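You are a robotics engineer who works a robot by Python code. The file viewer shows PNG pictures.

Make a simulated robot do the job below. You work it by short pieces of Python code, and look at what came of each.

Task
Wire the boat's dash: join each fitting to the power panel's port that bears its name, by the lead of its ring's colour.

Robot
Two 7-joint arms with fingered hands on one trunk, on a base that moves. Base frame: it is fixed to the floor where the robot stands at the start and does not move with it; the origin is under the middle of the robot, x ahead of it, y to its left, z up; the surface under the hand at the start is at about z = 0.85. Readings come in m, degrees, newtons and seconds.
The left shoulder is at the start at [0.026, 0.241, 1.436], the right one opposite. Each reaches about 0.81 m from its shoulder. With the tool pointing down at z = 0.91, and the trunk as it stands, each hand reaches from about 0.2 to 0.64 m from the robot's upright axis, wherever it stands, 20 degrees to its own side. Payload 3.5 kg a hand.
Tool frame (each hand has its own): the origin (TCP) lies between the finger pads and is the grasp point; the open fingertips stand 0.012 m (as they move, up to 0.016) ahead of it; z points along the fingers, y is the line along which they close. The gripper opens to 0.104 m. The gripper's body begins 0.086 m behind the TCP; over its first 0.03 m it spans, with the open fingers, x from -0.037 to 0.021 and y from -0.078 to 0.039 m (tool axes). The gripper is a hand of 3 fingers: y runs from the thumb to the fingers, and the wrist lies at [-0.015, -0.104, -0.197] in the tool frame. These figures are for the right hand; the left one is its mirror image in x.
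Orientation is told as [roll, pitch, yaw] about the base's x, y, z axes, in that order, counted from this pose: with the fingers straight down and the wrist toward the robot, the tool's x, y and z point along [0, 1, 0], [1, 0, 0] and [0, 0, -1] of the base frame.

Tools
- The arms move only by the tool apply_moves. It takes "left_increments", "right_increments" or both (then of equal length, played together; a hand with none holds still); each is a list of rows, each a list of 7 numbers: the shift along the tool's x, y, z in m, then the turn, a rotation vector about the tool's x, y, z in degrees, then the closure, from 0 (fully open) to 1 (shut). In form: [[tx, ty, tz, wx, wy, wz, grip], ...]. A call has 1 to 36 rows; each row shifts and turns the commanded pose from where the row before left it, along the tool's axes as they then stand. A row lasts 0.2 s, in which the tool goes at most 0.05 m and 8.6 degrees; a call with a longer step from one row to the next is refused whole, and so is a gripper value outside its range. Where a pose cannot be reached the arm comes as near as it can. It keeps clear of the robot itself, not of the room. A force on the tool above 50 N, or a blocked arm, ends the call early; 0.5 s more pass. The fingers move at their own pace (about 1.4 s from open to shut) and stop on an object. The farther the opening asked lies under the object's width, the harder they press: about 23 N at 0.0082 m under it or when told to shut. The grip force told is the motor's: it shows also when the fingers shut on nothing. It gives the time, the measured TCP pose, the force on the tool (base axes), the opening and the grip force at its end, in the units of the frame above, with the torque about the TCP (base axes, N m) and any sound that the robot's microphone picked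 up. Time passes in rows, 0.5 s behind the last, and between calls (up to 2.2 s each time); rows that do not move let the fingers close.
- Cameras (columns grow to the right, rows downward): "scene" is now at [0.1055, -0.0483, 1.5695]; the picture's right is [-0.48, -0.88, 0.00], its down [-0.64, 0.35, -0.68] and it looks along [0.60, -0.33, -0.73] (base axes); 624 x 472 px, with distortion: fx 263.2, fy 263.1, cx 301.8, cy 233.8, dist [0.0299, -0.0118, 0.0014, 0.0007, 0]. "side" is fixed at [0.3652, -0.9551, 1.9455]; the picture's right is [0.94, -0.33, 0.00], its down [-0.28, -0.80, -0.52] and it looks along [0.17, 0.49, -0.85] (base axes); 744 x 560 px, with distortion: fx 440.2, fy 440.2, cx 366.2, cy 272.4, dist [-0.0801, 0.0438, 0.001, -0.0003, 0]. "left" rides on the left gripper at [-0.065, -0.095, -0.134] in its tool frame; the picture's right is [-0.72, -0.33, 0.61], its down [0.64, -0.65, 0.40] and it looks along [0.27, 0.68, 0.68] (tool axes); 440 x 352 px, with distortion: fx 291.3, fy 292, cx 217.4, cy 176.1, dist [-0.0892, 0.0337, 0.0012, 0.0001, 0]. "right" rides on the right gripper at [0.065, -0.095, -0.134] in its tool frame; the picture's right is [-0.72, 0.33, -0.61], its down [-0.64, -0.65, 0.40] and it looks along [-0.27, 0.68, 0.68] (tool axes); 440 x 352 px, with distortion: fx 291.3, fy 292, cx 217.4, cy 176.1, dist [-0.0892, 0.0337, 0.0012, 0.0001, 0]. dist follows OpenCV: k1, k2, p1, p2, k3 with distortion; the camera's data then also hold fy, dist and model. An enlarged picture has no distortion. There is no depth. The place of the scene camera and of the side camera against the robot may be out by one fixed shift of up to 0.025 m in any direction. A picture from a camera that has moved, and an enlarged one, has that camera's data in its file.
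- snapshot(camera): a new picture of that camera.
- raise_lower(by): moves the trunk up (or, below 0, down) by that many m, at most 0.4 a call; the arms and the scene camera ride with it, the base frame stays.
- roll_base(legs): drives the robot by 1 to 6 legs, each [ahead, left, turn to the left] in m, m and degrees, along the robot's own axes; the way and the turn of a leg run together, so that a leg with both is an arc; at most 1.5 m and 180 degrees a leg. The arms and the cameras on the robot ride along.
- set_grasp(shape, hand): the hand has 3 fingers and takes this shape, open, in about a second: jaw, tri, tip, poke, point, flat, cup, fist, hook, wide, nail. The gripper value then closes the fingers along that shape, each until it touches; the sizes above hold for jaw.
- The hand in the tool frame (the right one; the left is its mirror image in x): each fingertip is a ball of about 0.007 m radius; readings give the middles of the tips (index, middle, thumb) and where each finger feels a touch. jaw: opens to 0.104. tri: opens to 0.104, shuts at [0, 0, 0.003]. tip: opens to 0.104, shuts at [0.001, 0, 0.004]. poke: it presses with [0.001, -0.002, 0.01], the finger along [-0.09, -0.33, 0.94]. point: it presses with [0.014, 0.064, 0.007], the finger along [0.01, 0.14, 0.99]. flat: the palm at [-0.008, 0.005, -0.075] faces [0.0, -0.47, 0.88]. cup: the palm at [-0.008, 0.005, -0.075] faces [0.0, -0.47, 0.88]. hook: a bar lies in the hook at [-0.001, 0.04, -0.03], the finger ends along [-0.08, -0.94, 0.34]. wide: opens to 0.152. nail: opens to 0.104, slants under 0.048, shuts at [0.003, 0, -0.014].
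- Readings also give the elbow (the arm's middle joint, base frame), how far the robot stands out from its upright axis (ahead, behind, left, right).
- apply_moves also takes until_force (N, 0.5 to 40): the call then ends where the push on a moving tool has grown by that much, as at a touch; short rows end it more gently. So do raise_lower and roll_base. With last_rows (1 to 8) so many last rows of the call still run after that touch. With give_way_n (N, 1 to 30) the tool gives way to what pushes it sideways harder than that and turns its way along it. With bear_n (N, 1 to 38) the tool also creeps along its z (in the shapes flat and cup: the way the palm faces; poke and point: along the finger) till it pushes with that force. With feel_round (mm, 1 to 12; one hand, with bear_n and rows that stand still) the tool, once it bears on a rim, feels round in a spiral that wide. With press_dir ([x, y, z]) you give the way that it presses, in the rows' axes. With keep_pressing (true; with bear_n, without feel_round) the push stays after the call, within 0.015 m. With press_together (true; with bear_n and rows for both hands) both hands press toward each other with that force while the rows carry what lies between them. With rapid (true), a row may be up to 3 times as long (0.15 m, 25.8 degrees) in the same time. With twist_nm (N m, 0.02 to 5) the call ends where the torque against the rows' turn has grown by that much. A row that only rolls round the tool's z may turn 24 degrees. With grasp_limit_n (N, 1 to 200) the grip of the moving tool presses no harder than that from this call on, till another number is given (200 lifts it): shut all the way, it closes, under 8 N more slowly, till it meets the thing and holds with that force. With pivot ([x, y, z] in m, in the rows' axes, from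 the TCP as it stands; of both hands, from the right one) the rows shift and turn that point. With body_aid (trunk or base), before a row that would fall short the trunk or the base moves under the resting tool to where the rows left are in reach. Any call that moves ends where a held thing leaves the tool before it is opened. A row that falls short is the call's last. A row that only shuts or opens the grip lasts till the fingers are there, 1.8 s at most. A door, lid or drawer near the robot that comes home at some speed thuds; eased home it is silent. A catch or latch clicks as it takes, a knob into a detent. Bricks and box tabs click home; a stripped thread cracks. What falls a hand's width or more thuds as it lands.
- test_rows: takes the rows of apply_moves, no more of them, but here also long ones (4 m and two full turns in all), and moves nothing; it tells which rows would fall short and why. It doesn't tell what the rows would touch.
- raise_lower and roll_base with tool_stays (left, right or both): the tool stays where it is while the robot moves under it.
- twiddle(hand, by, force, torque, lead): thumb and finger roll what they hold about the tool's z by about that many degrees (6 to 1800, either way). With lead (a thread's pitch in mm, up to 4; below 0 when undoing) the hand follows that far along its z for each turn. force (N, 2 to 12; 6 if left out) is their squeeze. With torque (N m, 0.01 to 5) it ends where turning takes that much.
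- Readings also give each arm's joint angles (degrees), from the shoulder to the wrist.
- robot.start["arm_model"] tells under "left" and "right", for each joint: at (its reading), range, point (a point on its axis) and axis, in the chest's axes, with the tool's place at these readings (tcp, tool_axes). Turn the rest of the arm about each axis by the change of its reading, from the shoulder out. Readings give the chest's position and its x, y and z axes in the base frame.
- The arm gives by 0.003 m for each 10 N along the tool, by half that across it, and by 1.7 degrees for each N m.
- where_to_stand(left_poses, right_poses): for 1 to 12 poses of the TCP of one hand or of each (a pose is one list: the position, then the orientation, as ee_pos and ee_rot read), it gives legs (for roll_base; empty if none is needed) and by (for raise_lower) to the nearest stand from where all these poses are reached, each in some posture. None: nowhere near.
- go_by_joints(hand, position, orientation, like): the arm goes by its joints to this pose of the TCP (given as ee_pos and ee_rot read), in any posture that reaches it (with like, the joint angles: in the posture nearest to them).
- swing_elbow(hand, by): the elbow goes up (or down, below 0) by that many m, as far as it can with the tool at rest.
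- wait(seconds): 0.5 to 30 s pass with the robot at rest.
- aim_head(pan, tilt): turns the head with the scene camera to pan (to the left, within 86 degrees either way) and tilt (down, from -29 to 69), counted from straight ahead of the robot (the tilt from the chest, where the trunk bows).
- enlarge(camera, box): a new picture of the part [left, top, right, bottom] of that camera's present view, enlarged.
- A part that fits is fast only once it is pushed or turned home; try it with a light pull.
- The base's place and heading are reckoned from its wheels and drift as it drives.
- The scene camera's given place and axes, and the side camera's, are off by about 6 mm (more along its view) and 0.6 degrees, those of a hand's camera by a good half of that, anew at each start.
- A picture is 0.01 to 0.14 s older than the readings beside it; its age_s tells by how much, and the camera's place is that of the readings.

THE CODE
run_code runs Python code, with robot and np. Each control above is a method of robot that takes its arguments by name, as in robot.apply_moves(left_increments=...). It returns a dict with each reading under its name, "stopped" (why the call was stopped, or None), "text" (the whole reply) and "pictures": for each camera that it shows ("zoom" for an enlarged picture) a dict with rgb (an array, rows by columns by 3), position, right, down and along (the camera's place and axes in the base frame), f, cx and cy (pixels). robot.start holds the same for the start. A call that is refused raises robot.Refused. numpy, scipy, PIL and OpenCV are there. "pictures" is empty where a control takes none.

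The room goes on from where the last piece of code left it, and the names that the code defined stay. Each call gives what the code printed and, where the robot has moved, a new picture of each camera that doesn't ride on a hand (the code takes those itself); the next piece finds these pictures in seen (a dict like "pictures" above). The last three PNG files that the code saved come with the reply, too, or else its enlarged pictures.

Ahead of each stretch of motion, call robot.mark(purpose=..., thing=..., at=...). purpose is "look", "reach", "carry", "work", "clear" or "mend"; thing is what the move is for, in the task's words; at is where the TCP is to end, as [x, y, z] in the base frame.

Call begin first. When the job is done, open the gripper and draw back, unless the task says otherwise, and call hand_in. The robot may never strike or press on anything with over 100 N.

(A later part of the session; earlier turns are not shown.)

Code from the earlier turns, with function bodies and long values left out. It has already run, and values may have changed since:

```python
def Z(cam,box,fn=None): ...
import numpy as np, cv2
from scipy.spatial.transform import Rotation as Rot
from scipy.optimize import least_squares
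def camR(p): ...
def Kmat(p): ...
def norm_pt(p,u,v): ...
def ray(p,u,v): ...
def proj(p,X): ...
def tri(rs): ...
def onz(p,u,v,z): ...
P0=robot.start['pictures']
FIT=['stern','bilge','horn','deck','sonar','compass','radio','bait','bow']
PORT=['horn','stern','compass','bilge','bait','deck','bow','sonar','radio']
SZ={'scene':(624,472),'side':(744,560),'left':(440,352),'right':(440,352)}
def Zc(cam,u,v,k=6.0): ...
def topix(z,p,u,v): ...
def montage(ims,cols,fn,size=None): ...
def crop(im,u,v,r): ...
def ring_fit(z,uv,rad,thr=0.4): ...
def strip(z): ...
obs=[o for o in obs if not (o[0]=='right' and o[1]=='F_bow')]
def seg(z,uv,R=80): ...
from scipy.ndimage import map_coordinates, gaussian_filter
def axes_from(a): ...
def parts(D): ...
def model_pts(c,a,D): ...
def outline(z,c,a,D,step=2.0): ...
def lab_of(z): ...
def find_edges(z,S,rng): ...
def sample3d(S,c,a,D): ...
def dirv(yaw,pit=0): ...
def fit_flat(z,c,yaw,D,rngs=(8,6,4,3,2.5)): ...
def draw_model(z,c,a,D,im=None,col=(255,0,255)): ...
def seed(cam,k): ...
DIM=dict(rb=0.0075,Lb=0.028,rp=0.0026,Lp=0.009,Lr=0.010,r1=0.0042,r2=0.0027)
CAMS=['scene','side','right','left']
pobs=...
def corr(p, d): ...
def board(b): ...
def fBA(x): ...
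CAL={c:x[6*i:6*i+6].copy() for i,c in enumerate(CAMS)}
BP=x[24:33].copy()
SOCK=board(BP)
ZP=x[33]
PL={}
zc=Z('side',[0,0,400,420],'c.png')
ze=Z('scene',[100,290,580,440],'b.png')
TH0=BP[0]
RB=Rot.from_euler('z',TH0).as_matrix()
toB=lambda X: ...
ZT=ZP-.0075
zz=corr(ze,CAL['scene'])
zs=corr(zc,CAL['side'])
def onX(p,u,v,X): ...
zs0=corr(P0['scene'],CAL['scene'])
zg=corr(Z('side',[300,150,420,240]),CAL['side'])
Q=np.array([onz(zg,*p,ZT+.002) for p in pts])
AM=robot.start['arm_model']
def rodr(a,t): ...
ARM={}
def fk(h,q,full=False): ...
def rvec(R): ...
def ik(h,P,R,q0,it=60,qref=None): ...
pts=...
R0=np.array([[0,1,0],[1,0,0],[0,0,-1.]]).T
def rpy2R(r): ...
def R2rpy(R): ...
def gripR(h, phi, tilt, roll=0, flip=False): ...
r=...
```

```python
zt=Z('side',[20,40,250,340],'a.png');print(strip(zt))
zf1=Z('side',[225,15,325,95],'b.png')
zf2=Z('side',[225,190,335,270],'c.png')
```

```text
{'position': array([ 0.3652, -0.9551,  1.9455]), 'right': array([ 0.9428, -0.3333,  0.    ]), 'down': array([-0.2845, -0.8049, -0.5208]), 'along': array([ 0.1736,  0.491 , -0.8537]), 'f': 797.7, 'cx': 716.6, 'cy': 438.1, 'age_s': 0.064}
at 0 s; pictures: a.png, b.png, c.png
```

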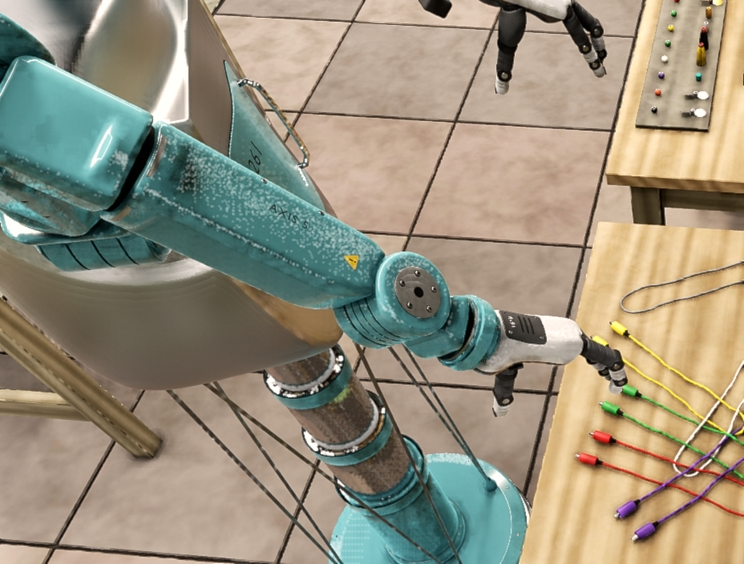

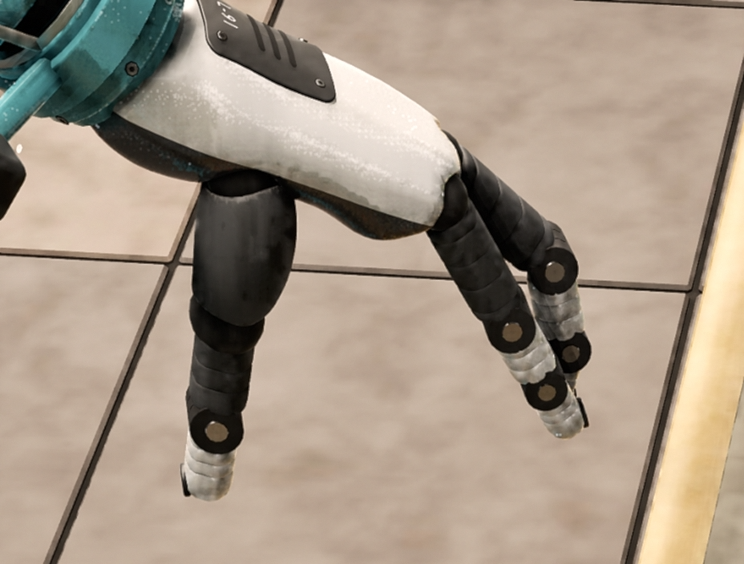

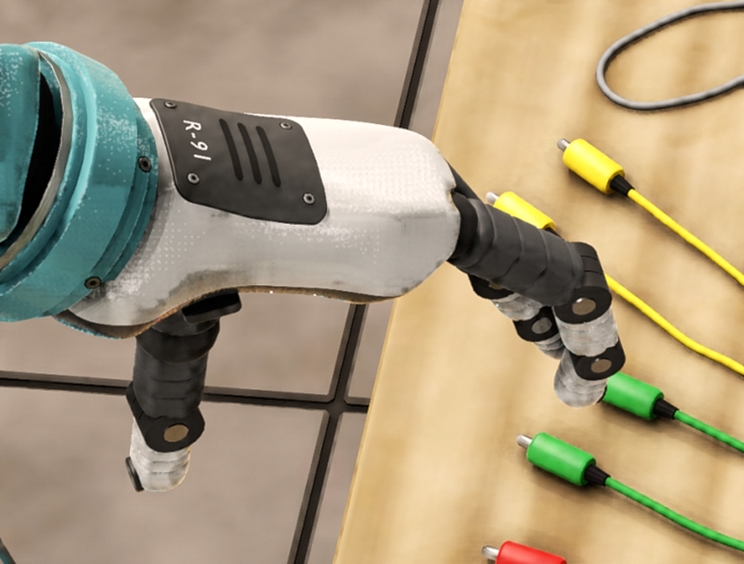

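```python
for uv in [(335,470),(350,395),(255,470)]: print('rod foot',onz(zs,*uv,.22))
zt2=corr(zt,CAL['side'])
for y in (-.08,-.12,-.16):
    for uv in ((340,340),(150,388)):
        o,d=ray(zt2,*uv);print(y,uv,o+d*(y-o[1])/d[1])
SB={k:toB(v) for k,v in SOCK.items()}
PB={k:(toB(v[0]),v[1]-TH0) for k,v in PL.items()}
def chest_of(Xr,Yr,hd,low):
    Rz=Rot.from_euler('z',hd,degrees=True).as_matrix()
    return np.array([Xr,Yr,1.4362-low])+Rz@[.006,0,0],Rz@Rot.from_euler('y',-.0156).as_matrix()
def swivel_ik(h,P,R,sw,branch):
    # analytic-ish: elbow angle from distance, swivel sw (0 = elbow down, 90 = out, 180 = up)
    A=ARM[h];sg=1 if h=='left' else -1
    S=np.array([.02,sg*.2405,0]);W=P+R@np.array([sg*.015,-.104,-.197])
    d=np.linalg.norm(W-S);a=np.hypot(.3016,.0287);b=np.hypot(.2785,.0287)
    if d>a+b-1e-4: return None
    off=np.arctan2(.0287,.3016)+np.arctan2(.0287,.2785)
    q4=np.pi-np.arccos((a*a+b*b-d*d)/(2*a*b))+off
    u=(W-S)/d;dn=np.array([0,0,-1.]);dn=dn-u*(dn@u);dn/=np.linalg.norm(dn);out=np.cross(dn,u)*(-sg)
    if out[1]*sg<0 and u[0]>0: out=-out
    e=dn*np.cos(sw)+out*np.sin(sw)
    p0,R_,pts,axs=fk(h,np.array([0,0,0,q4,0,0,0]),True)
    u0=(pts[5]-S);u0/=np.linalg.norm(u0);e0=pts[3]-S;e0-=u0*(e0@u0);e0/=np.linalg.norm(e0)
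    Rs=np.array([u,e,np.cross(u,e)]).T@np.array([u0,e0,np.cross(u0,e0)])
    ax=AX0[h]
    an=Rot.from_matrix(Rs).as_euler('YXZ');q123=an*np.array([ax[0][1],ax[1][0],ax[2][2]]).round()
    alt=np.array([an[0]+np.pi,np.pi-an[1],an[2]+np.pi])*np.array([ax[0][1],ax[1][0],ax[2][2]]).round();alt=(alt+np.pi)%(2*np.pi)-np.pi
    mg=lambda q:min((q-A['lo'][:3]).min(),(A['hi'][:3]-q).min())
    if mg(alt)>mg(q123):q123=alt
    Rf=Rs@rodr(ax[3],q4);Rw=Rf.T@R@RT0[h].T
    w=Rot.from_matrix(Rw).as_euler('ZYZ')
    if branch: w=np.array([w[0]+np.pi,-w[1],w[2]+np.pi])
    w=(w+np.pi)%(2*np.pi)-np.pi;w=w*np.array([ax[4][2],ax[5][1],ax[6][2]]).round()
    return np.r_[q123,q4,w]
AX0={h:fk(h,np.zeros(7),True)[3] for h in ARM};RT0={h:fk(h,np.zeros(7))[1] for h in ARM}
print(AX0)
def margin(h,q): return np.degrees(min((q-ARM[h]['lo']).min(),(ARM[h]['hi']-q).min()))
def show(h,Pb,Rb,st,sws=(20,40,60,80,100,120)):
    c,Rc=chest_of(*st);P=Rc.T@(Pb-c);R=Rc.T@Rb
    for br in (0,1):
        for sw in sws:
            q=swivel_ik(h,P,R,np.radians(sw),br)
            if q is None: print('   out of reach');return
            p,Rr,pts,_=fk(h,q,True)
            if margin(h,q)>0: print('   br',br,'sw',sw,np.round(np.degrees(q)).astype(int),'m',round(margin(h,q)),'elb',np.round(pts[3],2),'err',round(np.linalg.norm(p-P),4))
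import warnings;warnings.filterwarnings('ignore')
st=(.26,-.10,0,.15)
for h,k in (('left','grey2'),('left','white2'),('left','yellow1'),('left','green1'),('left','red1'),('right','red2'),('right','green2'),('right','purple1')):
    print(h,k);show(h,PB[k][0],gripR(h,PB[k][1],20),st,(30,60,90,120))
for h,k in (('left','F_stern'),('left','P_compass'),('right','F_sonar'),('right','P_sonar')):
    print(h,k);show(h,SB[k]-[.017,0,0],gripR(h,0,20),st,(30,60,90,120))
```

```text
rod foot [ 0.0657 -0.1372  0.22  ]
rod foot [0.1632 0.1174 0.22  ]
rod foot [-0.1749 -0.0532  0.22  ]
-0.08 (340, 340) [ 0.0966 -0.08    1.0249]
-0.08 (150, 388) [-0.1642 -0.08    1.0244]
-0.12 (340, 340) [ 0.109  -0.12    1.0673]
-0.12 (150, 388) [-0.1398 -0.12    1.0668]
-0.16 (340, 340) [ 0.1215 -0.16    1.1097]
-0.16 (150, 388) [-0.1154 -0.16    1.1093]
{'left': array([[ 0.    , -1.    ,  0.    ],
       [ 1.    ,  0.    ,  0.    ],
       [-0.0001, -0.0001,  1.    ],
       [ 0.0001, -1.    , -0.    ],
       [-0.    ,  0.0001,  1.    ],
       [ 0.0001, -1.    ,  0.0001],
       [ 0.    ,  0.0001,  1.    ]]), 'right': array([[ 0.    , -1.    ,  0.    ],
       [-1.    ,  0.    ,  0.0001],
       [-0.0001, -0.    , -1.    ],
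       [-0.    , -1.    ,  0.0001],
       [-0.0001, -0.    , -1.    ],
       [-0.0001, -1.    ,  0.    ],
       [-0.0002, -0.    , -1.    ]])}
left grey2
   br 0 sw 30 [ 22  32   7  60  63 -71 -99] m 44 elb [ 0.14  0.4  -0.23] err 0.0006
   br 0 sw 60 [ 24  46 -20  60  87 -56 -95] m 58 elb [ 0.13  0.45 -0.19] err 0.0006
   br 0 sw 90 [ 38  57 -58  60 116 -41 -99] m 48 elb [ 0.15  0.48 -0.14] err 0.0006
   br 0 sw 120 [  65   59 -107   60  158  -30 -118] m 6 elb [ 0.18  0.48 -0.09] err 0.0006
   br 1 sw 30 [  22   32    7   60 -117   71   81] m 44 elb [ 0.14  0.4  -0.23] err 0.0003
   br 1 sw 60 [ 24  46 -20  60 -93  56  85] m 58 elb [ 0.13  0.45 -0.19] err 0.0004
   br 1 sw 90 [ 38  57 -58  60 -64  41  81] m 58 elb [ 0.15  0.48 -0.14] err 0.0004
   br 1 sw 120 [  65   59 -107   60  -22   30   62] m 40 elb [ 0.18  0.48 -0.09] err 0.0004
left white2
   br 0 sw 30 [ 15  20 -21  91  11 -59 -10] m 43 elb [ 0.12  0.34 -0.27] err 0.0005
   br 0 sw 60 [ 28  37 -50  91  17 -54  16] m 53 elb [ 0.16  0.41 -0.21] err 0.0005
   br 0 sw 90 [ 53  45 -89  91  19 -47  43] m 53 elb [ 0.21  0.43 -0.14] err 0.0005
   br 0 sw 120 [  79   38 -128   91   17  -40   74] m 19 elb [ 0.26  0.41 -0.06] err 0.0005
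   br 1 sw 60 [  28   37  -50   91 -163   54 -164] m 1 elb [ 0.16  0.41 -0.21] err 0.0004
   br 1 sw 90 [  53   45  -89   91 -161   47 -137] m 3 elb [ 0.21  0.43 -0.14] err 0.0005
   br 1 sw 120 [  79   38 -128   91 -163   40 -106] m 1 elb [ 0.26  0.41 -0.06] err 0.0005
left yellow1
   br 0 sw 90 [  57   40 -116  124   39 -112  147] m 3 elb [ 0.22  0.41 -0.15] err 0.0005
   br 0 sw 120 [  80   23 -144  124   56  -92  166] m 3 elb [ 0.3   0.34 -0.07] err 0.0005
   br 1 sw 90 [  57   40 -116  124 -141  112  -33] m 3 elb [ 0.22  0.41 -0.15] err 0.0004
   br 1 sw 120 [  80   23 -144  124 -124   92  -14] m 3 elb [ 0.3   0.34 -0.07] err 0.0004
left green1
   br 0 sw 90 [  65   12 -115  101   67 -108  162] m 7 elb [ 0.29  0.28 -0.14] err 0.0005
   br 0 sw 120 [  82   -1 -137  101   86  -85  167] m 5 elb [ 0.32  0.22 -0.06] err 0.0006
   br 1 sw 90 [  65   12 -115  101 -113  108  -18] m 7 elb [ 0.29  0.28 -0.14] err 0.0004
   br 1 sw 120 [  82   -1 -137  101  -94   85  -13] m 10 elb [ 0.32  0.22 -0.06] err 0.0004
left red1
   br 0 sw 90 [  65   -6 -117   87   81 -105  171] m 1 elb [ 0.28  0.18 -0.14] err 0.0006
   br 0 sw 120 [  81  -18 -136   87  103  -84  171] m 1 elb [ 0.29  0.13 -0.06] err 0.0006
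   br 1 sw 90 [  65   -6 -117   87  -99  105   -9] m 10 elb [ 0.28  0.18 -0.14] err 0.0004
   br 1 sw 120 [  81  -18 -136   87  -77   84   -9] m 5 elb [ 0.29  0.13 -0.06] err 0.0004
right red2
   br 1 sw 90 [  64  -11 -115   74  -83   98    7] m 12 elb [ 0.28 -0.16 -0.14] err 0.0004
   br 1 sw 120 [  79  -21 -135   74  -60   80    1] m 2 elb [ 0.29 -0.11 -0.07] err 0.0005
right green2
right purple1
   br 0 sw 90 [  65    0 -117   93   60 -108  146] m 7 elb [ 0.29 -0.21 -0.14] err 0.0005
   br 0 sw 120 [  82  -13 -137   93   81  -87  153] m 10 elb [ 0.3  -0.16 -0.06] err 0.0005
   br 1 sw 90 [  65    0 -117   93 -120  108  -34] m 7 elb [ 0.29 -0.21 -0.14] err 0.0003
   br 1 sw 120 [  82  -13 -137   93  -99   87  -27] m 10 elb [ 0.3  -0.16 -0.06] err 0.0004
left F_stern
   br 0 sw 30 [  47   29  -11   32   69  -80 -122] m 30 elb [ 0.24  0.38 -0.16] err 0.0006
   br 0 sw 60 [  52   36  -42   32   98  -72 -121] m 30 elb [ 0.23  0.4  -0.14] err 0.0006
   br 0 sw 90 [  60   40  -76   32  128  -64 -125] m 30 elb [ 0.24  0.41 -0.12] err 0.0006
   br 0 sw 120 [  70   39 -112   32  160  -59 -132] m 4 elb [ 0.25  0.41 -0.09] err 0.0006
   br 1 sw 30 [  47   29  -11   32 -111   80   58] m 30 elb [ 0.24  0.38 -0.16] err 0.0003
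   br 1 sw 60 [ 52  36 -42  32 -82  72  59] m 30 elb [ 0.23  0.4  -0.14] err 0.0004
   br 1 sw 90 [ 60  40 -76  32 -52  64  55] m 30 elb [ 0.24  0.41 -0.12] err 0.0004
   br 1 sw 120 [  70   39 -112   32  -20   59   48] m 30 elb [ 0.25  0.41 -0.09] err 0.0004
left P_compass
   br 0 sw 30 [ 56   7 -32  58  58 -76 -73] m 30 elb [ 0.28  0.26 -0.15] err 0.0005
   br 0 sw 60 [ 67  16 -60  58  83 -62 -67] m 39 elb [ 0.3   0.3  -0.11] err 0.0006
   br 0 sw 90 [ 81  20 -91  58 110 -47 -69] m 43 elb [ 0.31  0.31 -0.05] err 0.0006
   br 0 sw 120 [  95   16 -122   58  147  -35  -83] m 17 elb [0.32 0.3  0.01] err 0.0006
   br 1 sw 30 [  56    7  -32   58 -122   76  107] m 30 elb [ 0.28  0.26 -0.15] err 0.0003
   br 1 sw 60 [ 67  16 -60  58 -97  62 113] m 39 elb [ 0.3   0.3  -0.11] err 0.0004
   br 1 sw 90 [ 81  20 -91  58 -70  47 111] m 43 elb [ 0.31  0.31 -0.05] err 0.0004
   br 1 sw 120 [  95   16 -122   58  -33   35   97] m 25 elb [0.32 0.3  0.01] err 0.0005
right F_sonar
   br 0 sw 30 [ 39   9 -33  62  56 -64 -78] m 32 elb [ 0.23 -0.27 -0.22] err 0.0007
   br 0 sw 60 [ 51  19 -62  62  78 -49 -71] m 42 elb [ 0.26 -0.31 -0.18] err 0.0007
   br 0 sw 90 [ 66  22 -94  62 103 -33 -71] m 45 elb [ 0.28 -0.33 -0.12] err 0.0008
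   br 0 sw 120 [  81   17 -125   62  148  -20  -92] m 16 elb [ 0.31 -0.31 -0.06] err 0.0009
   br 1 sw 30 [  39    9  -33   62 -124   64  102] m 32 elb [ 0.23 -0.27 -0.22] err 0.0005
   br 1 sw 60 [  51   19  -62   62 -102   49  109] m 42 elb [ 0.26 -0.31 -0.18] err 0.0006
   br 1 sw 90 [ 66  22 -94  62 -77  33 109] m 45 elb [ 0.28 -0.33 -0.12] err 0.0007
   br 1 sw 120 [  81   17 -125   62  -32   20   88] m 22 elb [ 0.31 -0.31 -0.06] err 0.0007
right P_sonar
   br 0 sw 30 [ 55  23 -20  54  67 -86 -92] m 29 elb [ 0.27 -0.35 -0.14] err 0.0007
   br 0 sw 60 [ 64  34 -51  54  94 -72 -89] m 43 elb [ 0.26 -0.39 -0.1 ] err 0.0008
   br 0 sw 90 [ 79  38 -87  54 122 -59 -94] m 42 elb [ 0.27 -0.41 -0.05] err 0.0008
   br 0 sw 120 [  94   35 -124   54  156  -49 -107] m 8 elb [ 0.28 -0.39  0.  ] err 0.0009
   br 1 sw 30 [  55   23  -20   54 -113   86   88] m 29 elb [ 0.27 -0.35 -0.14] err 0.0005
   br 1 sw 60 [ 64  34 -51  54 -86  72  91] m 43 elb [ 0.26 -0.39 -0.1 ] err 0.0006
   br 1 sw 90 [ 79  38 -87  54 -58  59  86] m 52 elb [ 0.27 -0.41 -0.05] err 0.0007
   br 1 sw 120 [  94   35 -124   54  -24   49   73] m 23 elb [ 0.28 -0.39  0.  ] err 0.0007
at 0 s; pictures: none, as the robot has not moved
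```

```python
def best_post(h,Pb,Rb,st,br=0,sws=range(20,125,10)):
    c,Rc=chest_of(*st);P=Rc.T@(Pb-c);R=Rc.T@Rb;best=(-99,None,None)
    for sw in sws:
        q=swivel_ik(h,P,R,np.radians(sw),br)
        if q is None: return best
        m=min(margin(h,q),np.degrees(q[3])-20)
        if m>best[0]:best=(m,sw,q)
    return best
Ys=np.arange(-.45,.16,.05)
for Xr,low in ((.26,.15),(.27,.10)):
    print('Xr',Xr,'low',low);print(' '*18,' '.join('%5.2f'%y for y in Ys))
    rows=[('left',k) for k in ('grey1','grey2','white1','white2','yellow1','yellow2','green1','green2','red1','red2')]+[('right',k) for k in('purple1','purple2','brown1','brown2','orange1','blue1','blue2')]
    for h,k in rows: print('%-6s%-12s'%(h,k),' '.join('%5d'%best_post(h,PB[k][0],gripR(h,PB[k][1],20),(Xr,y,0,low))[0] for y in Ys))
    for h,ks in (('left',['F_stern','P_stern','F_compass','P_compass','F_bait','P_bait','F_bow','P_bow','F_radio','P_radio']),('right',['F_sonar','P_sonar','F_bilge','P_bilge','F_horn','P_horn','F_deck','P_deck'])):
        for k in ks: print('%-6s%-12s'%(h,k),' '.join('%5d'%best_post(h,SB[k]-[.017,0,0],gripR(h,0,20),(Xr,y,0,low))[0] for y in Ys))
```

```text
Xr 0.26 low 0.15
                   -0.45 -0.40 -0.35 -0.30 -0.25 -0.20 -0.15 -0.10 -0.05 -0.00  0.05  0.10  0.15
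left  grey1          -99   -99   -99   -99   -99   -99    14    35    47    57    60    55    52
left  grey2          -99   -99   -99   -99   -99   -99    24    39    50    57    61    57    56
left  white1          21    40    52    61    54    49    46    44    44    45    48    43    34
left  white2           9    32    45    54    61    57    54    53    53    53    45    37    28
left  yellow1         42    34    27    22    19    15    14    10    10     6     6     7     7
left  yellow2         33    26    20    17    14    12     8     4     3     1     1     4     2
left  green1          29    21    18    17    16    12     9     7     7     9     6    -2   -99
left  green2          25    17    15    14    11     5     6     5     6     7     0   -10   -99
left  red1            16    16    10     5     3     1     1     2     3     0   -14   -99   -99
left  red2            16    10     5     0     0    -2    -2     0     0    -9   -99   -99   -99
right purple1        -99   -99   -99   -99    -3     3    10    15    15    15    15    16    18
right purple2        -99   -99   -99   -12     2     8    14    18    17    18    19    20    22
right brown1         -99    -4    -2     1     2     2     0    -2    -1     3    10    16    22
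right brown2          -5     0     3     4     4     3     0    -2     0     7    14    20    26
right orange1         15    15    15    15    16    22    25    27    30    35    42    51    61
right blue1           44    44    42    42    43    47    52    59    55    44    27   -99   -99
right blue2           43    47    51    52    53    55    60    57    48    37    18   -99   -99
left  F_stern        -99   -99   -99   -99   -99   -99   -99    12    27    35    41    43    44
left  P_stern        -99   -99     0    21    31    36    39    40    38    34    27    14   -99
left  F_compass       43    44    42    39    30    20   -99   -99   -99   -99   -99   -99   -99
left  P_compass      -99     9    24    33    37    40    40    37    32    24     8   -99   -99
left  F_bait          26    14   -99   -99   -99   -99   -99   -99   -99   -99   -99   -99   -99
left  P_bait          29    36    39    40    39    35    29    17   -99   -99   -99   -99   -99
left  F_bow          -99   -99   -99   -99   -99   -99   -99   -99   -99   -99   -99   -99   -99
left  P_bow           40    40    37    32    23     7   -99   -99   -99   -99   -99   -99   -99
left  F_radio         42    37    28    18   -99   -99   -99   -99   -99   -99   -99   -99   -99
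left  P_radio         35    28    16   -99   -99   -99   -99   -99   -99   -99   -99   -99   -99
right F_sonar        -99   -99   -99   -99    18    29    37    42    44    44    41    37    29
right P_sonar          5    23    32    37    40    40    38    33    25    11   -99   -99   -99
right F_bilge        -99   -99   -99   -99   -99   -99   -99   -99   -99   -99     4    23    32
right P_bilge        -99   -99   -99   -99   -99     3    22    31    37    39    40    38    34
right F_horn         -99   -99   -99   -99   -99   -99   -99   -99    10    25    34    40    43
right P_horn         -99   -99   -99   -99   -99   -99   -99   -99   -99     9    24    33    37
right F_deck         -99   -99   -99   -99   -99   -99    15    27    36    41    44    44    42
right P_deck         -99   -99   -99    16    28    35    38    40    39    36    30    20   -99
Xr 0.27 low 0.1
                   -0.45 -0.40 -0.35 -0.30 -0.25 -0.20 -0.15 -0.10 -0.05 -0.00  0.05  0.10  0.15
left  grey1          -99   -99   -99   -99   -99   -99   -99    23    38    48    56    61    59
left  grey2          -99   -99   -99   -99   -99   -99     7    29    41    49    55    58    60
left  white1          -3    29    43    54    61    57    53    51    51    53    49    41    32
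left  white2         -99    20    36    46    53    59    61    60    57    50    43    34    25
left  yellow1         43    42    36    31    28    24    16    13    10    10     9    10     7
left  yellow2         38    35    29    26    24    16    13     9     5     6     6     7     3
left  green1          33    29    21    21    16    14    11    11    11    13     5    -5   -99
left  green2          28    22    19    14    11    10     7     6     8     7     0   -99   -99
left  red1            20    17    13    10     5     5     4     5     6    -1   -99   -99   -99
left  red2            16    11     7     6     1     2     3     4     0   -20   -99   -99   -99
right purple1        -99   -99   -99   -99    -7     4    10    16    17    16    16    16    21
right purple2        -99   -99   -99   -99     0     9    14    18    17    17    18    22    26
right brown1         -99   -10    -1    -3     0     0    -1    -2     0     5    11    17    23
right brown2         -11    -3    -1     1     1     1     0     0     5     9    15    21    29
right orange1         16    18    18    18    22    31    33    35    38    43    50    59    53
right blue1           49    51    49    49    51    54    59    57    47    34    11   -99   -99
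right blue2           41    49    56    59    60    60    56    49    40    26   -99   -99   -99
left  F_stern        -99   -99   -99   -99   -99   -99   -99   -99    17    28    34    37    37
left  P_stern        -99   -99    -1    21    30    36    39    40    38    34    26    13   -99
left  F_compass       37    37    36    31    23     8   -99   -99   -99   -99   -99   -99   -99
left  P_compass      -99     8    24    32    37    39    39    37    32    24     8   -99   -99
left  F_bait          19   -99   -99   -99   -99   -99   -99   -99   -99   -99   -99   -99   -99
left  P_bait          29    35    39    40    38    35    28    17   -99   -99   -99   -99   -99
left  F_bow          -99   -99   -99   -99   -99   -99   -99   -99   -99   -99   -99   -99   -99
left  P_bow           39    39    37    32    23     6   -99   -99   -99   -99   -99   -99   -99
left  F_radio         35    30    21     2   -99   -99   -99   -99   -99   -99   -99   -99   -99
left  P_radio         35    28    16   -99   -99   -99   -99   -99   -99   -99   -99   -99   -99
right F_sonar        -99   -99   -99   -99     4    22    30    35    37    37    34    29    20
right P_sonar          4    23    31    37    39    40    38    33    25    11   -99   -99   -99
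right F_bilge        -99   -99   -99   -99   -99   -99   -99   -99   -99   -99   -99    13    25
right P_bilge        -99   -99   -99   -99   -99     2    22    31    36    39    40    38    33
right F_horn         -99   -99   -99   -99   -99   -99   -99   -99   -99    16    27    33    37
right P_horn         -99   -99   -99   -99   -99   -99   -99   -99   -99     8    24    32    37
right F_deck         -99   -99   -99   -99   -99   -99   -99    19    29    34    37    37    35
right P_deck         -99   -99   -99    15    27    34    38    40    39    36    30    20   -99
at 0 s; pictures: none, as the robot has not moved
```

```python
print('post foot',toB(onz(zs0,520,263,0)),' rear frame',toB(onz(corr(P0['side'],CAL['side']),64,277,0)))
def chest_of(Xr,Yr,hd,low):
    Rz=Rot.from_euler('z',hd,degrees=True).as_matrix()
    return np.array([Xr,Yr,1.4362-low])+Rz@[.006,0,0],Rz@Rot.from_euler('y',.0156).as_matrix()
def orth(M):
    u,s,vt=np.linalg.svd(M);return u@vt
Rc0=orth(np.array(robot.start['chest axes']).T);c0=np.array(robot.start['chest position'])
MOUNT={}
for h in ARM:
    Pt=c0+Rc0@ARM[h]['tcp'];Rt=orth(Rc0@ARM[h]['R']);p=P0[h]
    MOUNT[h]=(Rt.T@(p['position']-Pt),Rt.T@camR(p).T);print(h,MOUNT[h][0],MOUNT[h][1].T)
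def tool_from_cam(h,p):
    Rt=camR(p).T@MOUNT[h][1].T;return np.array(p['position'])-Rt@MOUNT[h][0],Rt
def snap(c): return robot.snapshot(camera=c)['pictures'][c]
def tool(h): return tool_from_cam(h,snap(h))
LAST=robot.start
def brief(r,hs=('left','right')):
    global LAST
    if 'robot x, y, heading' in r: LAST=r
    print('t',r.get('time'),'stopped',r['stopped'])
    for h in hs: print(h,r.get(h+'_ee_pos'),r.get(h+'_ee_rot'),'F',r.get(h+'_wrist_force'),'open',r.get(h+'_opening'),'gf',r.get(h+'_grip_force'),'q',r.get(h+'_joint angles'))
    known=set(robot.start.keys())
    for k in r:
        if k not in known: print('  *',k,':',r[k])
def leg_to(cur,tgt):
    th=np.radians(cur[2]);d=np.array(tgt[:2])-cur[:2];d=np.array([[np.cos(th),np.sin(th)],[-np.sin(th),np.cos(th)]])@d
    t=np.radians(tgt[2]-cur[2])
    if abs(t)>1e-4: d=np.linalg.solve(np.array([[np.sin(t),-(1-np.cos(t))],[1-np.cos(t),np.sin(t)]])/t,d)
    return [float(d[0]),float(d[1]),float(np.degrees(t))]
tg=RB@[.255,-.25,0]
print(tg,leg_to(np.array(LAST['robot x, y, heading']),[tg[0],tg[1],np.degrees(TH0)]))
```

```text
post foot [ 1.1642 -1.6742  0.    ]  rear frame [-0.9517  0.3014  0.    ]
left [-0.0649 -0.0946 -0.1333] [[-0.719  -0.3266  0.6134]
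 [ 0.641  -0.6527  0.4038]
 [ 0.2685  0.6836  0.6787]]
right [ 0.0649 -0.0954 -0.1334] [[-0.719   0.3264 -0.6136]
 [-0.6409 -0.6528  0.4038]
 [-0.2688  0.6836  0.6786]]
[ 0.1287 -0.3331  0.    ] [0.19753943162651644, -0.30270264033721694, -24.439881293318344]
at 0 s; pictures: none, as the robot has not moved
```

```python
MOUNT['left']=(np.array([-.0649,-.095,-.1334]),MOUNT['left'][1]);MOUNT['right']=(np.array([.0649,-.095,-.1334]),MOUNT['right'][1])
pre=PL['white2'][0]+[0,0,.10]
robot.mark(purpose='reach',thing='white lead',at=[float(v) for v in pre])
r=robot.roll_base(legs=[leg_to(np.array(LAST['robot x, y, heading']),[tg[0],tg[1],np.degrees(TH0)])]);brief(r);print(r['robot x, y, heading'])
r=robot.aim_head(pan=10,tilt=52);print(r['head pan, tilt'])
```

```text
t 3.0 stopped None
left [0.5374, -0.588, 1.3567] [0.1, 0.0, -24.5] F [0.8, 0.0, 0.0] open 0.1035 gf 0.1 q [114.7, 3.5, -95.4, 88.1, -103.1, 83.5, -94.1]
right [0.2869, -0.8937, 1.2611] [0.0, 0.0, -24.5] F [0.5, -0.9, 0.4] open 0.1038 gf 0.0 q [-8.3, 146.6, -32.2, 124.2, 71.9, 3.8, 63.2]
[0.133, -0.3374, -24.5]
[9.9, 52.0]
at 4 s; pictures: scene, side
```

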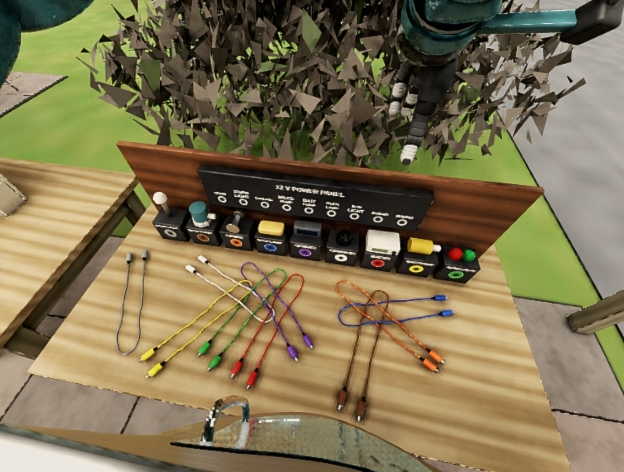

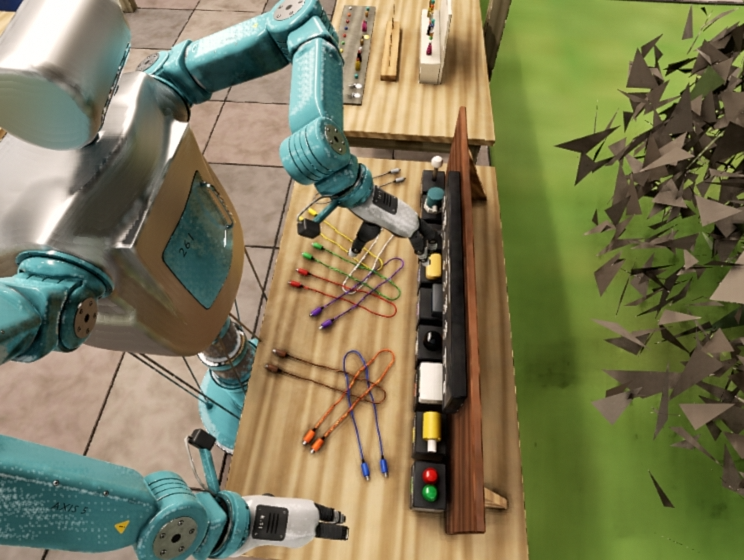

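```python
import time
def Rz(t): return np.array([[np.cos(t),-np.sin(t),0],[np.sin(t),np.cos(t),0],[0,0,1.]])
# model state: world = board frame
M=dict(cal={c:CAL[c].copy() for c in CAMS},shift=np.zeros(3),stand=[np.array([0,0,TH0])],
       b=np.array([BP[3],BP[4],BP[5],-BP[6],BP[7],BP[8]]),zp=ZP,pl={k:PB[k][0][:2].copy() for k in PB})
XF=BP[1];YF=-BP[2];PYAW={k:PB[k][1] for k in PB}
def socks(b=None):
    if b is None:b=M['b']
    o={'F_'+k:np.array([XF,YF-(i-4)*b[0],b[1]]) for i,k in enumerate(FIT)}
    o.update({'P_'+k:np.array([b[2],b[3]-(i-4)*b[4],b[5]]) for i,k in enumerate(PORT)});return o
def w2b(X,s=-1): s=M['stand'][s];return np.array(X)@Rz(s[2]).T+[s[0],s[1],0]
def b2w(X,s=-1): s=M['stand'][s];return (np.array(X)-[s[0],s[1],0])@Rz(s[2])
def Rw2b(R,s=-1): return Rz(M['stand'][s][2])@R
def Rb2w(R,s=-1): return Rz(M['stand'][s][2]).T@R
def wcam(cam,p,s=-1):
    if cam=='side': s=0
    q=corr(p,M['cal'][cam])
    if cam=='scene': q['position']=q['position']+M['shift']
    q['position']=b2w(q['position'],s);R=Rz(M['stand'][s][2]).T
    for k in('right','down','along'):q[k]=R@q[k]
    return q
OBS=[dict(cam=o[0],key=o[1],z=o[2],uv=np.array(o[3:5]),s=0,sig=.7) for o in obs]+[dict(cam=o[0],key=o[1],z=o[2],uv=np.array(o[3:5]),s=0,sig=.7) for o in pobs]
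RR={'F':.0185,'P':.0125}
def inview(cam,w,X,m=8):
    c=camR(w)@(X-w['position'])
    if c[2]<.03 or np.hypot(c[0],c[1])/c[2]>1.6: return None
    uv=proj(w,X);W,H=SZ[cam]
    return uv if m<uv[0]<W-m and m<uv[1]<H-m else None
def zoom_at(cam,w,X,span):
    uv=proj(w,X);d=np.linalg.norm(X-w['position']);c=camR(w)@(X-w['position'])
    px=w['f']*span/d*(d/c[2])**1.5;k=float(np.clip(SZ[cam][1]/px,1.2,6))
    return Zc(cam,uv[0],uv[1],k)
def rectify(zw,C,half,res=.0002):
    n=int(half/res);g=np.arange(-n,n+1)*res
    Yy,Zz=np.meshgrid(-g,-g);X=np.c_[np.full(Yy.size,C[0]),C[1]+Yy.ravel(),C[2]+Zz.ravel()]
    uv=proj(zw,X).astype(np.float32).reshape(len(g),len(g),2)
    return cv2.remap(zw['rgb'],uv[...,0],uv[...,1],cv2.INTER_CUBIC,borderMode=cv2.BORDER_CONSTANT),n,res
def ring_meas(zw,C,rad,search=.014,free=False):
    im,n,res=rectify(zw,C,rad+search+.004)
    g=cv2.GaussianBlur(im.min(2).astype(np.float32)*.5+im.max(2)*.5,(0,0),1.5)
    gx=cv2.Sobel(g,cv2.CV_32F,1,0)/8;gy=cv2.Sobel(g,cv2.CV_32F,0,1)/8;mag=np.hypot(gx,gy)+1e-3;sat=np.minimum(mag,5)/mag
    r=rad/res;m=int(r+8);yy,xx=np.mgrid[-m:m+1,-m:m+1];rr=np.hypot(xx,yy)+1e-6;w=np.exp(-.5*((rr-r)/2.5)**2)
    sc_=cv2.filter2D(gx*sat,-1,(-xx/rr*w).astype(np.float32))+cv2.filter2D(gy*sat,-1,(-yy/rr*w).astype(np.float32))
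    s=int(search/res);sub=sc_[n-s:n+s+1,n-s:n+s+1];j,i=np.unravel_index(sub.argmax(),sub.shape);c=np.array([i+n-s,j+n-s],float)
    A=np.linspace(0,2*np.pi,120,endpoint=False);U=np.c_[np.cos(A),np.sin(A)]
    for rng in (8,4):
        ts=np.arange(-rng,rng+.1,.25);X=c[0]+U[:,0,None]*(r+ts);Y=c[1]+U[:,1,None]*(r+ts)
        G=-(map_coordinates(gx,[Y,X],order=1)*U[:,0,None]+map_coordinates(gy,[Y,X],order=1)*U[:,1,None])
        k=G.argmax(1);gm=G.max(1);ok=(gm>max(2.5,.3*np.percentile(gm,80)))&(k>0)&(k<len(ts)-1)
        if ok.sum()<30:return None
        E=(c+U*(r+ts[k])[:,None])[ok]
        f=lambda x:np.r_[np.linalg.norm(E-x[:2],axis=1)-x[2],(x[2]-rad/res)*(0.01 if free else 1.5)]
        o=least_squares(f,np.r_[c,r],loss='cauchy',f_scale=.7);c=o.x[:2];r=o.x[2]
    inl=(abs(o.fun[:-1])<1.5);frac=inl.sum()/120
    X=C+[0,-(c[0]-n)*res,-(c[1]-n)*res]
    cv2.circle(im,(int(c[0]*16),int(c[1]*16)),int(r*16),(255,0,255),1,cv2.LINE_AA,4)
    return X,r*res,frac,im
def measure_rings(cam,keys=None,search=.014,minfrac=.7,add=True,free=False,verbose=True):
    w=wcam(cam,snap(cam));S=socks();out=[];ims=[]
    for k in (keys or S):
        if inview(cam,w,S[k],6) is None: continue
        v=S[k]-w['position']
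        if v[0]/np.linalg.norm(v)<.3: continue
        z=zoom_at(cam,w,S[k],.075);zw=wcam(cam,z);m=ring_meas(zw,S[k],RR[k[0]],search,free)
        if m is None or m[2]<minfrac: continue
        d=np.linalg.norm(v)
        o=dict(cam=cam,key=k,z=strip(z),uv=proj(zw,m[0]),s=len(M['stand'])-1,sig=max(.5,.00015*z['f']/d)/m[2]**2)
        out.append(o);ims.append(cv2.resize(m[3],(150,150),interpolation=cv2.INTER_AREA))
        if verbose: print(cam,k,np.round((m[0]-S[k])[1:]*1000,1),'r',round(m[1]*1000,2),'frac',round(m[2],2),'d',round(d,2))
    if add: OBS.extend(out)
    return out,ims
def new_stand(): M['stand'].append(M['stand'][-1].copy())
new_stand();t=time.time()
o,ims=measure_rings('scene',free=True,add=False,minfrac=.3);print(time.time()-t)
montage(ims,9,'a.png')
```

```text
Traceback (most recent call last):
  File "code22", line 75, in <module>
    o,ims=measure_rings('scene',free=True,add=False,minfrac=.3);print(time.time()-t)
          ~~~~~~~~~~~~~^^^^^^^^^^^^^^^^^^^^^^^^^^^^^^^^^^^^^^^^
  File "code22", line 65, in measure_rings
    z=zoom_at(cam,w,S[k],.075);zw=wcam(cam,z);m=ring_meas(zw,S[k],RR[k[0]],search,free)
                                                ~~~~~~~~~^^^^^^^^^^^^^^^^^^^^^^^^^^^^^^
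  File "code22", line 42, in ring_meas
    gx=cv2.Sobel(g,cv2.CV_32F,1,0)/8;gy=cv2.Sobel(g,cv2.CV_32F,0,1)/8;mag=np.hypot(gx,gy)+1e-3;sat=np.minimum(mag,5)/mag
       ~~~~~~~~~^^^^^^^^^^^^^^^^^^
cv2.error: OpenCV(4.12.0) /io/opencv/modules/imgproc/src/filter.simd.hpp:3096: error: (-213:The function/feature is not implemented) Unsupported combination of buffer format (=6), and destination format (=5) in function 'getLinearColumnFilter'
at 4 s; pictures: 137_zoom.png
```

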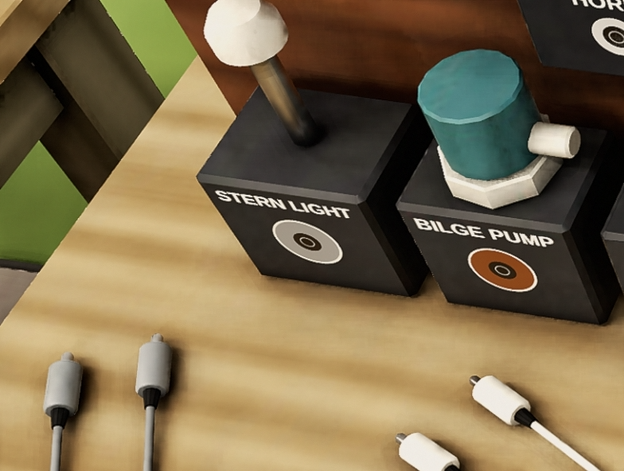

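```python
def ring_meas(zw,C,rad,search=.014,free=False):
    im,n,res=rectify(zw,C,rad+search+.004)
    g=cv2.GaussianBlur((im.min(2)*.5+im.max(2)*.5).astype(np.float32),(0,0),1.5)
    gx=cv2.Sobel(g,cv2.CV_32F,1,0)/8;gy=cv2.Sobel(g,cv2.CV_32F,0,1)/8;mag=np.hypot(gx,gy)+1e-3;sat=(np.minimum(mag,5)/mag).astype(np.float32)
    r=rad/res;m=int(r+8);yy,xx=np.mgrid[-m:m+1,-m:m+1];rr=np.hypot(xx,yy)+1e-6;w=np.exp(-.5*((rr-r)/2.5)**2)
    sc_=cv2.filter2D(gx*sat,-1,(-xx/rr*w).astype(np.float32))+cv2.filter2D(gy*sat,-1,(-yy/rr*w).astype(np.float32))
    s=int(search/res);sub=sc_[n-s:n+s+1,n-s:n+s+1];j,i=np.unravel_index(sub.argmax(),sub.shape);c=np.array([i+n-s,j+n-s],float)
    A=np.linspace(0,2*np.pi,120,endpoint=False);U=np.c_[np.cos(A),np.sin(A)]
    for rng in ((14,8,4) if free else (8,4)):
        ts=np.arange(-rng,rng+.1,.25);X=c[0]+U[:,0,None]*(r+ts);Y=c[1]+U[:,1,None]*(r+ts)
        G=-(map_coordinates(gx,[Y,X],order=1)*U[:,0,None]+map_coordinates(gy,[Y,X],order=1)*U[:,1,None])
        k=G.argmax(1);gm=G.max(1);ok=(gm>max(2.,.3*np.percentile(gm,80)))&(k>0)&(k<len(ts)-1)
        if ok.sum()<30:return None
        E=(c+U*(r+ts[k])[:,None])[ok]
        f=lambda x:np.r_[np.linalg.norm(E-x[:2],axis=1)-x[2],(x[2]-rad/res)*(0.01 if free else 1.5)]
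        o=least_squares(f,np.r_[c,r],loss='cauchy',f_scale=.7);c=o.x[:2];r=o.x[2]
    inl=(abs(o.fun[:-1])<1.5);frac=inl.sum()/120
    X=C+[0,-(c[0]-n)*res,-(c[1]-n)*res]
    cv2.circle(im,(int(c[0]*16),int(c[1]*16)),int(r*16),(255,0,255),1,cv2.LINE_AA,4)
    return X,r*res,frac,im
t=time.time()
o,ims=measure_rings('scene',search=.02,free=True,add=False,minfrac=.2);print(time.time()-t)
montage(ims,9,'a.png')
```

```text
scene F_stern [ 5.5 -7.2] r 18.74 frac 1.0 d 0.96
scene F_bilge [ 4.5 -7.3] r 18.73 frac 1.0 d 0.91
scene F_horn [ 3.4 -7.8] r 18.75 frac 1.0 d 0.86
scene F_deck [ 2.1 -8.3] r 18.73 frac 1.0 d 0.83
scene F_sonar [ 0.7 -8.9] r 18.75 frac 1.0 d 0.82
scene F_compass [-0.8 -9.2] r 18.82 frac 1.0 d 0.82
scene F_radio [-2.5 -9.8] r 18.79 frac 1.0 d 0.83
scene F_bait [ -4.4 -10.4] r 18.86 frac 1.0 d 0.86
scene F_bow [ -6.1 -10.5] r 18.8 frac 1.0 d 0.9
scene P_horn [ 3.1 -5.3] r 12.52 frac 1.0 d 0.81
scene P_stern [ 2.5 -5.5] r 12.54 frac 1.0 d 0.78
scene P_compass [ 1.9 -5.5] r 12.52 frac 1.0 d 0.77
scene P_bilge [ 1.2 -5.9] r 12.54 frac 1.0 d 0.75
scene P_bait [ 0.4 -5.9] r 12.53 frac 1.0 d 0.74
scene P_deck [-0.3 -6.1] r 12.53 frac 1.0 d 0.74
scene P_bow [-1.2 -6.5] r 12.55 frac 1.0 d 0.74
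scene P_sonar [-1.9 -6.6] r 12.54 frac 1.0 d 0.75
scene P_radio [-2.9 -6.9] r 12.56 frac 1.0 d 0.77
18.071181058883667
at 4 s; pictures: a.png
```

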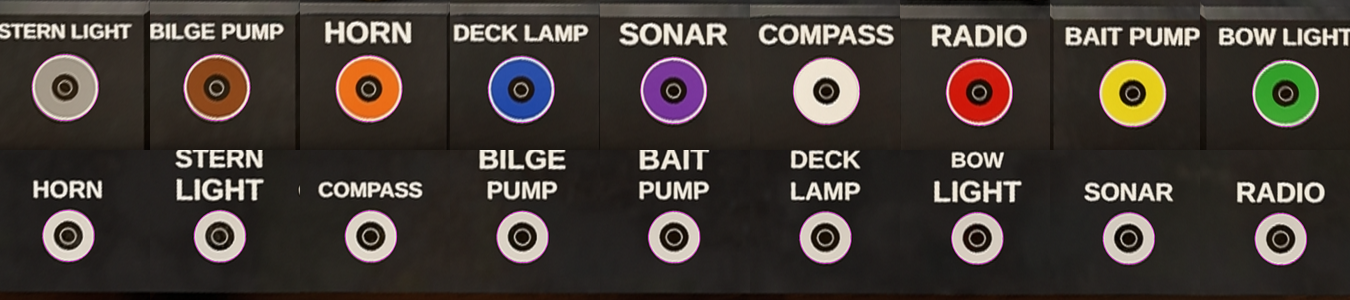

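```python
OBS.extend(o)
RR={'F':.0186,'P':.01245}
o1,i1=measure_rings('left',search=.02);o2,i2=measure_rings('right',search=.02)
def measure_plug0(cam,keys,add=True):
    w=wcam(cam,snap(cam));ims=[]
    for k in keys:
        X=np.r_[M['pl'][k],M['zp']]
        if inview(cam,w,X,10) is None: continue
        z=zoom_at(cam,w,X,.09);zw=wcam(cam,z)
        c,y,e=fit_flat(zw,X,PYAW[k],DIM,rngs=(16,12,8,5,3,2.5))
        ok=e<.6*max(1,z['f']/np.linalg.norm(X-w['position'])/2500) and abs(y-PYAW[k])<.06
        print(cam,k,np.round((c-X)*1000,1),round(np.degrees(y-PYAW[k]),1),round(e,2),ok)
        if ok and add: OBS.append(dict(cam=cam,key=k,z=strip(z),uv=proj(zw,c),s=len(M['stand'])-1,sig=max(.7,.0002*z['f']/np.linalg.norm(X-w['position']))))
        im=draw_model(zw,c,dirv(y),DIM);uv=proj(zw,c);ims.append(cv2.resize(crop(im,*uv,int(.035*z['f']/np.linalg.norm(X-w['position']))),(150,150)))
    return ims
def BA(full=True,verbose=True):
    ns=len(M['stand']);pk=list(M['pl'])
    x0=np.r_[np.concatenate([M['cal'][c] for c in CAMS]),M['shift'],M['b'],M['zp'],np.concatenate([M['pl'][k] for k in pk]),np.concatenate(M['stand'])]
    o_s=34+2*len(pk)
    N=len(OBS);ci=np.array([CAMS.index(o['cam']) for o in OBS]);si=np.array([0 if o['cam']=='side' else o['s'] for o in OBS])
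    Rr=np.array([camR(o['z']) for o in OBS]);Pp=np.array([o['z']['position'] for o in OBS]);ff=np.array([o['z']['f'] for o in OBS]);cc=np.array([[o['z']['cx'],o['z']['cy']] for o in OBS])
    UV=np.array([o['uv'] for o in OBS]);sg=np.array([o['sig'] for o in OBS]);keys=list(socks())+pk;ki=np.array([keys.index(o['key']) for o in OBS])
    def f(x):
        cal=x[:24].reshape(4,6);S=socks(x[27:33]);X=np.r_[np.array(list(S.values())),np.c_[x[34:o_s].reshape(-1,2),np.full(len(pk),x[33])]][ki]
        st=x[o_s:].reshape(-1,3)[si];c,s=np.cos(st[:,2]),np.sin(st[:,2])
        Xb=np.c_[c*X[:,0]-s*X[:,1]+st[:,0],s*X[:,0]+c*X[:,1]+st[:,1],X[:,2]]-Pp-(ci==0)[:,None]*x[24:27]
        Xc=np.einsum('nij,nj->ni',Rr,Xb)-cal[ci,:3];Xc=np.einsum('nji,nj->ni',Rot.from_rotvec(cal[:,3:]).as_matrix()[ci],Xc)
        r=((cc+ff[:,None]*Xc[:,:2]/Xc[:,2:]-UV)/sg[:,None]).ravel()
        pr=[cal[0,:3]/.007,cal[0,3:]/.01,x[24:27]/.012,cal[1,:3]/.015,cal[1,3:]/.01,cal[2:,:3].ravel()/.0035,cal[2:,3:].ravel()/.006]
        d=np.diff(x[o_s:].reshape(-1,3),axis=0);pr.append((d/[.03,.03,.03]).ravel())
        for fn in EXTRA: pr.append(fn(x,o_s))
        return np.r_[r,np.concatenate(pr)]
    if full: free=np.arange(len(x0))
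    else: free=np.arange(len(x0)-3,len(x0))
    def g(y): x=x0.copy();x[free]=y;return f(x)
    r=least_squares(g,x0[free],loss='soft_l1',x_scale=.01);x=x0.copy();x[free]=r.x
    for i,c in enumerate(CAMS):M['cal'][c]=x[6*i:6*i+6]
    M['shift']=x[24:27];M['b']=x[27:33];M['zp']=x[33];M['stand']=list(x[o_s:].reshape(-1,3))
    for i,k in enumerate(pk):M['pl'][k]=x[34+2*i:36+2*i]
    res=r.fun[:2*N].reshape(-1,2);M['res']=res
    if verbose:
        sd=np.zeros(len(x));sd[free]=np.sqrt(np.diag(np.linalg.inv(r.jac.T@r.jac)))
        if full:
            for i,c in enumerate(CAMS): print(c,np.round(M['cal'][c][:3]*1000,1),np.round(np.degrees(M['cal'][c][3:]),2),'sd',np.round(sd[6*i:6*i+3]*1000,1),'rms',np.round(np.sqrt((res[ci==i]**2).mean()),2))
            print('shift',np.round(M['shift']*1000,1),'b',M['b'],'zp',round(M['zp'],4),'sd',np.round(sd[27:34]*1000,1))
        print('stand',M['stand'][-1],'sd',np.round(sd[-3:]*1000,1),'rms last',np.round(np.sqrt((res[si==ns-1]**2).mean()),2))
EXTRA=[]
BA()
r=robot.raise_lower(by=-.15);brief(r);print(r['chest position'],r['chest axes'],r['stands out'],r['robot x, y, heading'])
```

```text
left F_compass [ 4.1 -0.1] r 18.68 frac 1.0 d 0.65
left F_radio [ 4.1 -0.1] r 18.69 frac 1.0 d 0.65
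left P_horn [ 4.3 -0.1] r 12.58 frac 1.0 d 0.71
left P_stern [ 4.4 -0.3] r 12.56 frac 1.0 d 0.67
left P_bait [ 4.4 -0.3] r 12.5 frac 1.0 d 0.58
left P_deck [ 4.3 -0.1] r 12.48 frac 1.0 d 0.56
left P_bow [ 4.4 -0.2] r 12.48 frac 1.0 d 0.55
left P_sonar [ 4.2 -0.1] r 12.47 frac 1.0 d 0.54
left P_radio [ 4.2 -0.2] r 12.45 frac 1.0 d 0.54
right F_bait [3.5 2.5] r 18.46 frac 1.0 d 0.61
right F_bow [3.9 2.3] r 18.39 frac 1.0 d 0.59
right P_radio [3.4 2.1] r 12.34 frac 1.0 d 0.55
scene [ 4.2 -3.4  3.3] [0.06 0.52 0.02] sd [5.3 5.9 5.9] rms 0.4
side [-0.  -7.3  6.8] [ 0.1   0.21 -0.13] sd [5.6 4.5 6.7] rms 0.48
right [ 1.7 -0.3  1.6] [0.22 0.22 0.35] sd [2.7 2.5 3.2] rms 0.72
left [ 3.4 -1.1 -3.9] [-0.06  0.32  0.16] sd [3.  2.4 3.1] rms 0.54
shift [  9.4   8.7 -10. ] b [ 0.1083  0.8876  0.8788 -0.1654  0.0622  1.0208] zp 0.8519 sd [0.9 5.6 0.5 0.1 0.5 4.7 5.8]
stand [-0.0037 -0.0018 -0.4296] sd [5.3 2.4 3.6] rms last 0.72
t 6.8 stopped None
left [0.5359, -0.589, 1.2076] [0.1, -0.1, -24.5] F [0.3, -0.1, 0.2] open 0.1035 gf 0.1 q [117.2, 4.4, -93.0, 92.7, -104.1, 86.7, -90.9]
right [0.2874, -0.8952, 1.1122] [0.0, 0.0, -24.5] F [-0.3, 0.6, -0.2] open 0.1038 gf 0.1 q [0.4, 145.2, -35.5, 127.7, 63.7, 1.7, 68.3]
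[0.1562, -0.351, 1.2852] [[0.9075, -0.4139, -0.0718], [0.415, 0.9098, 0.0002], [0.0653, -0.03, 0.9974]] [0.545, 0.24, 0.302, 0.513] [0.133, -0.3375, -24.5]
at 7 s; pictures: scene, side, 170_zoom.png, 171_zoom.png, 172_zoom.png
```

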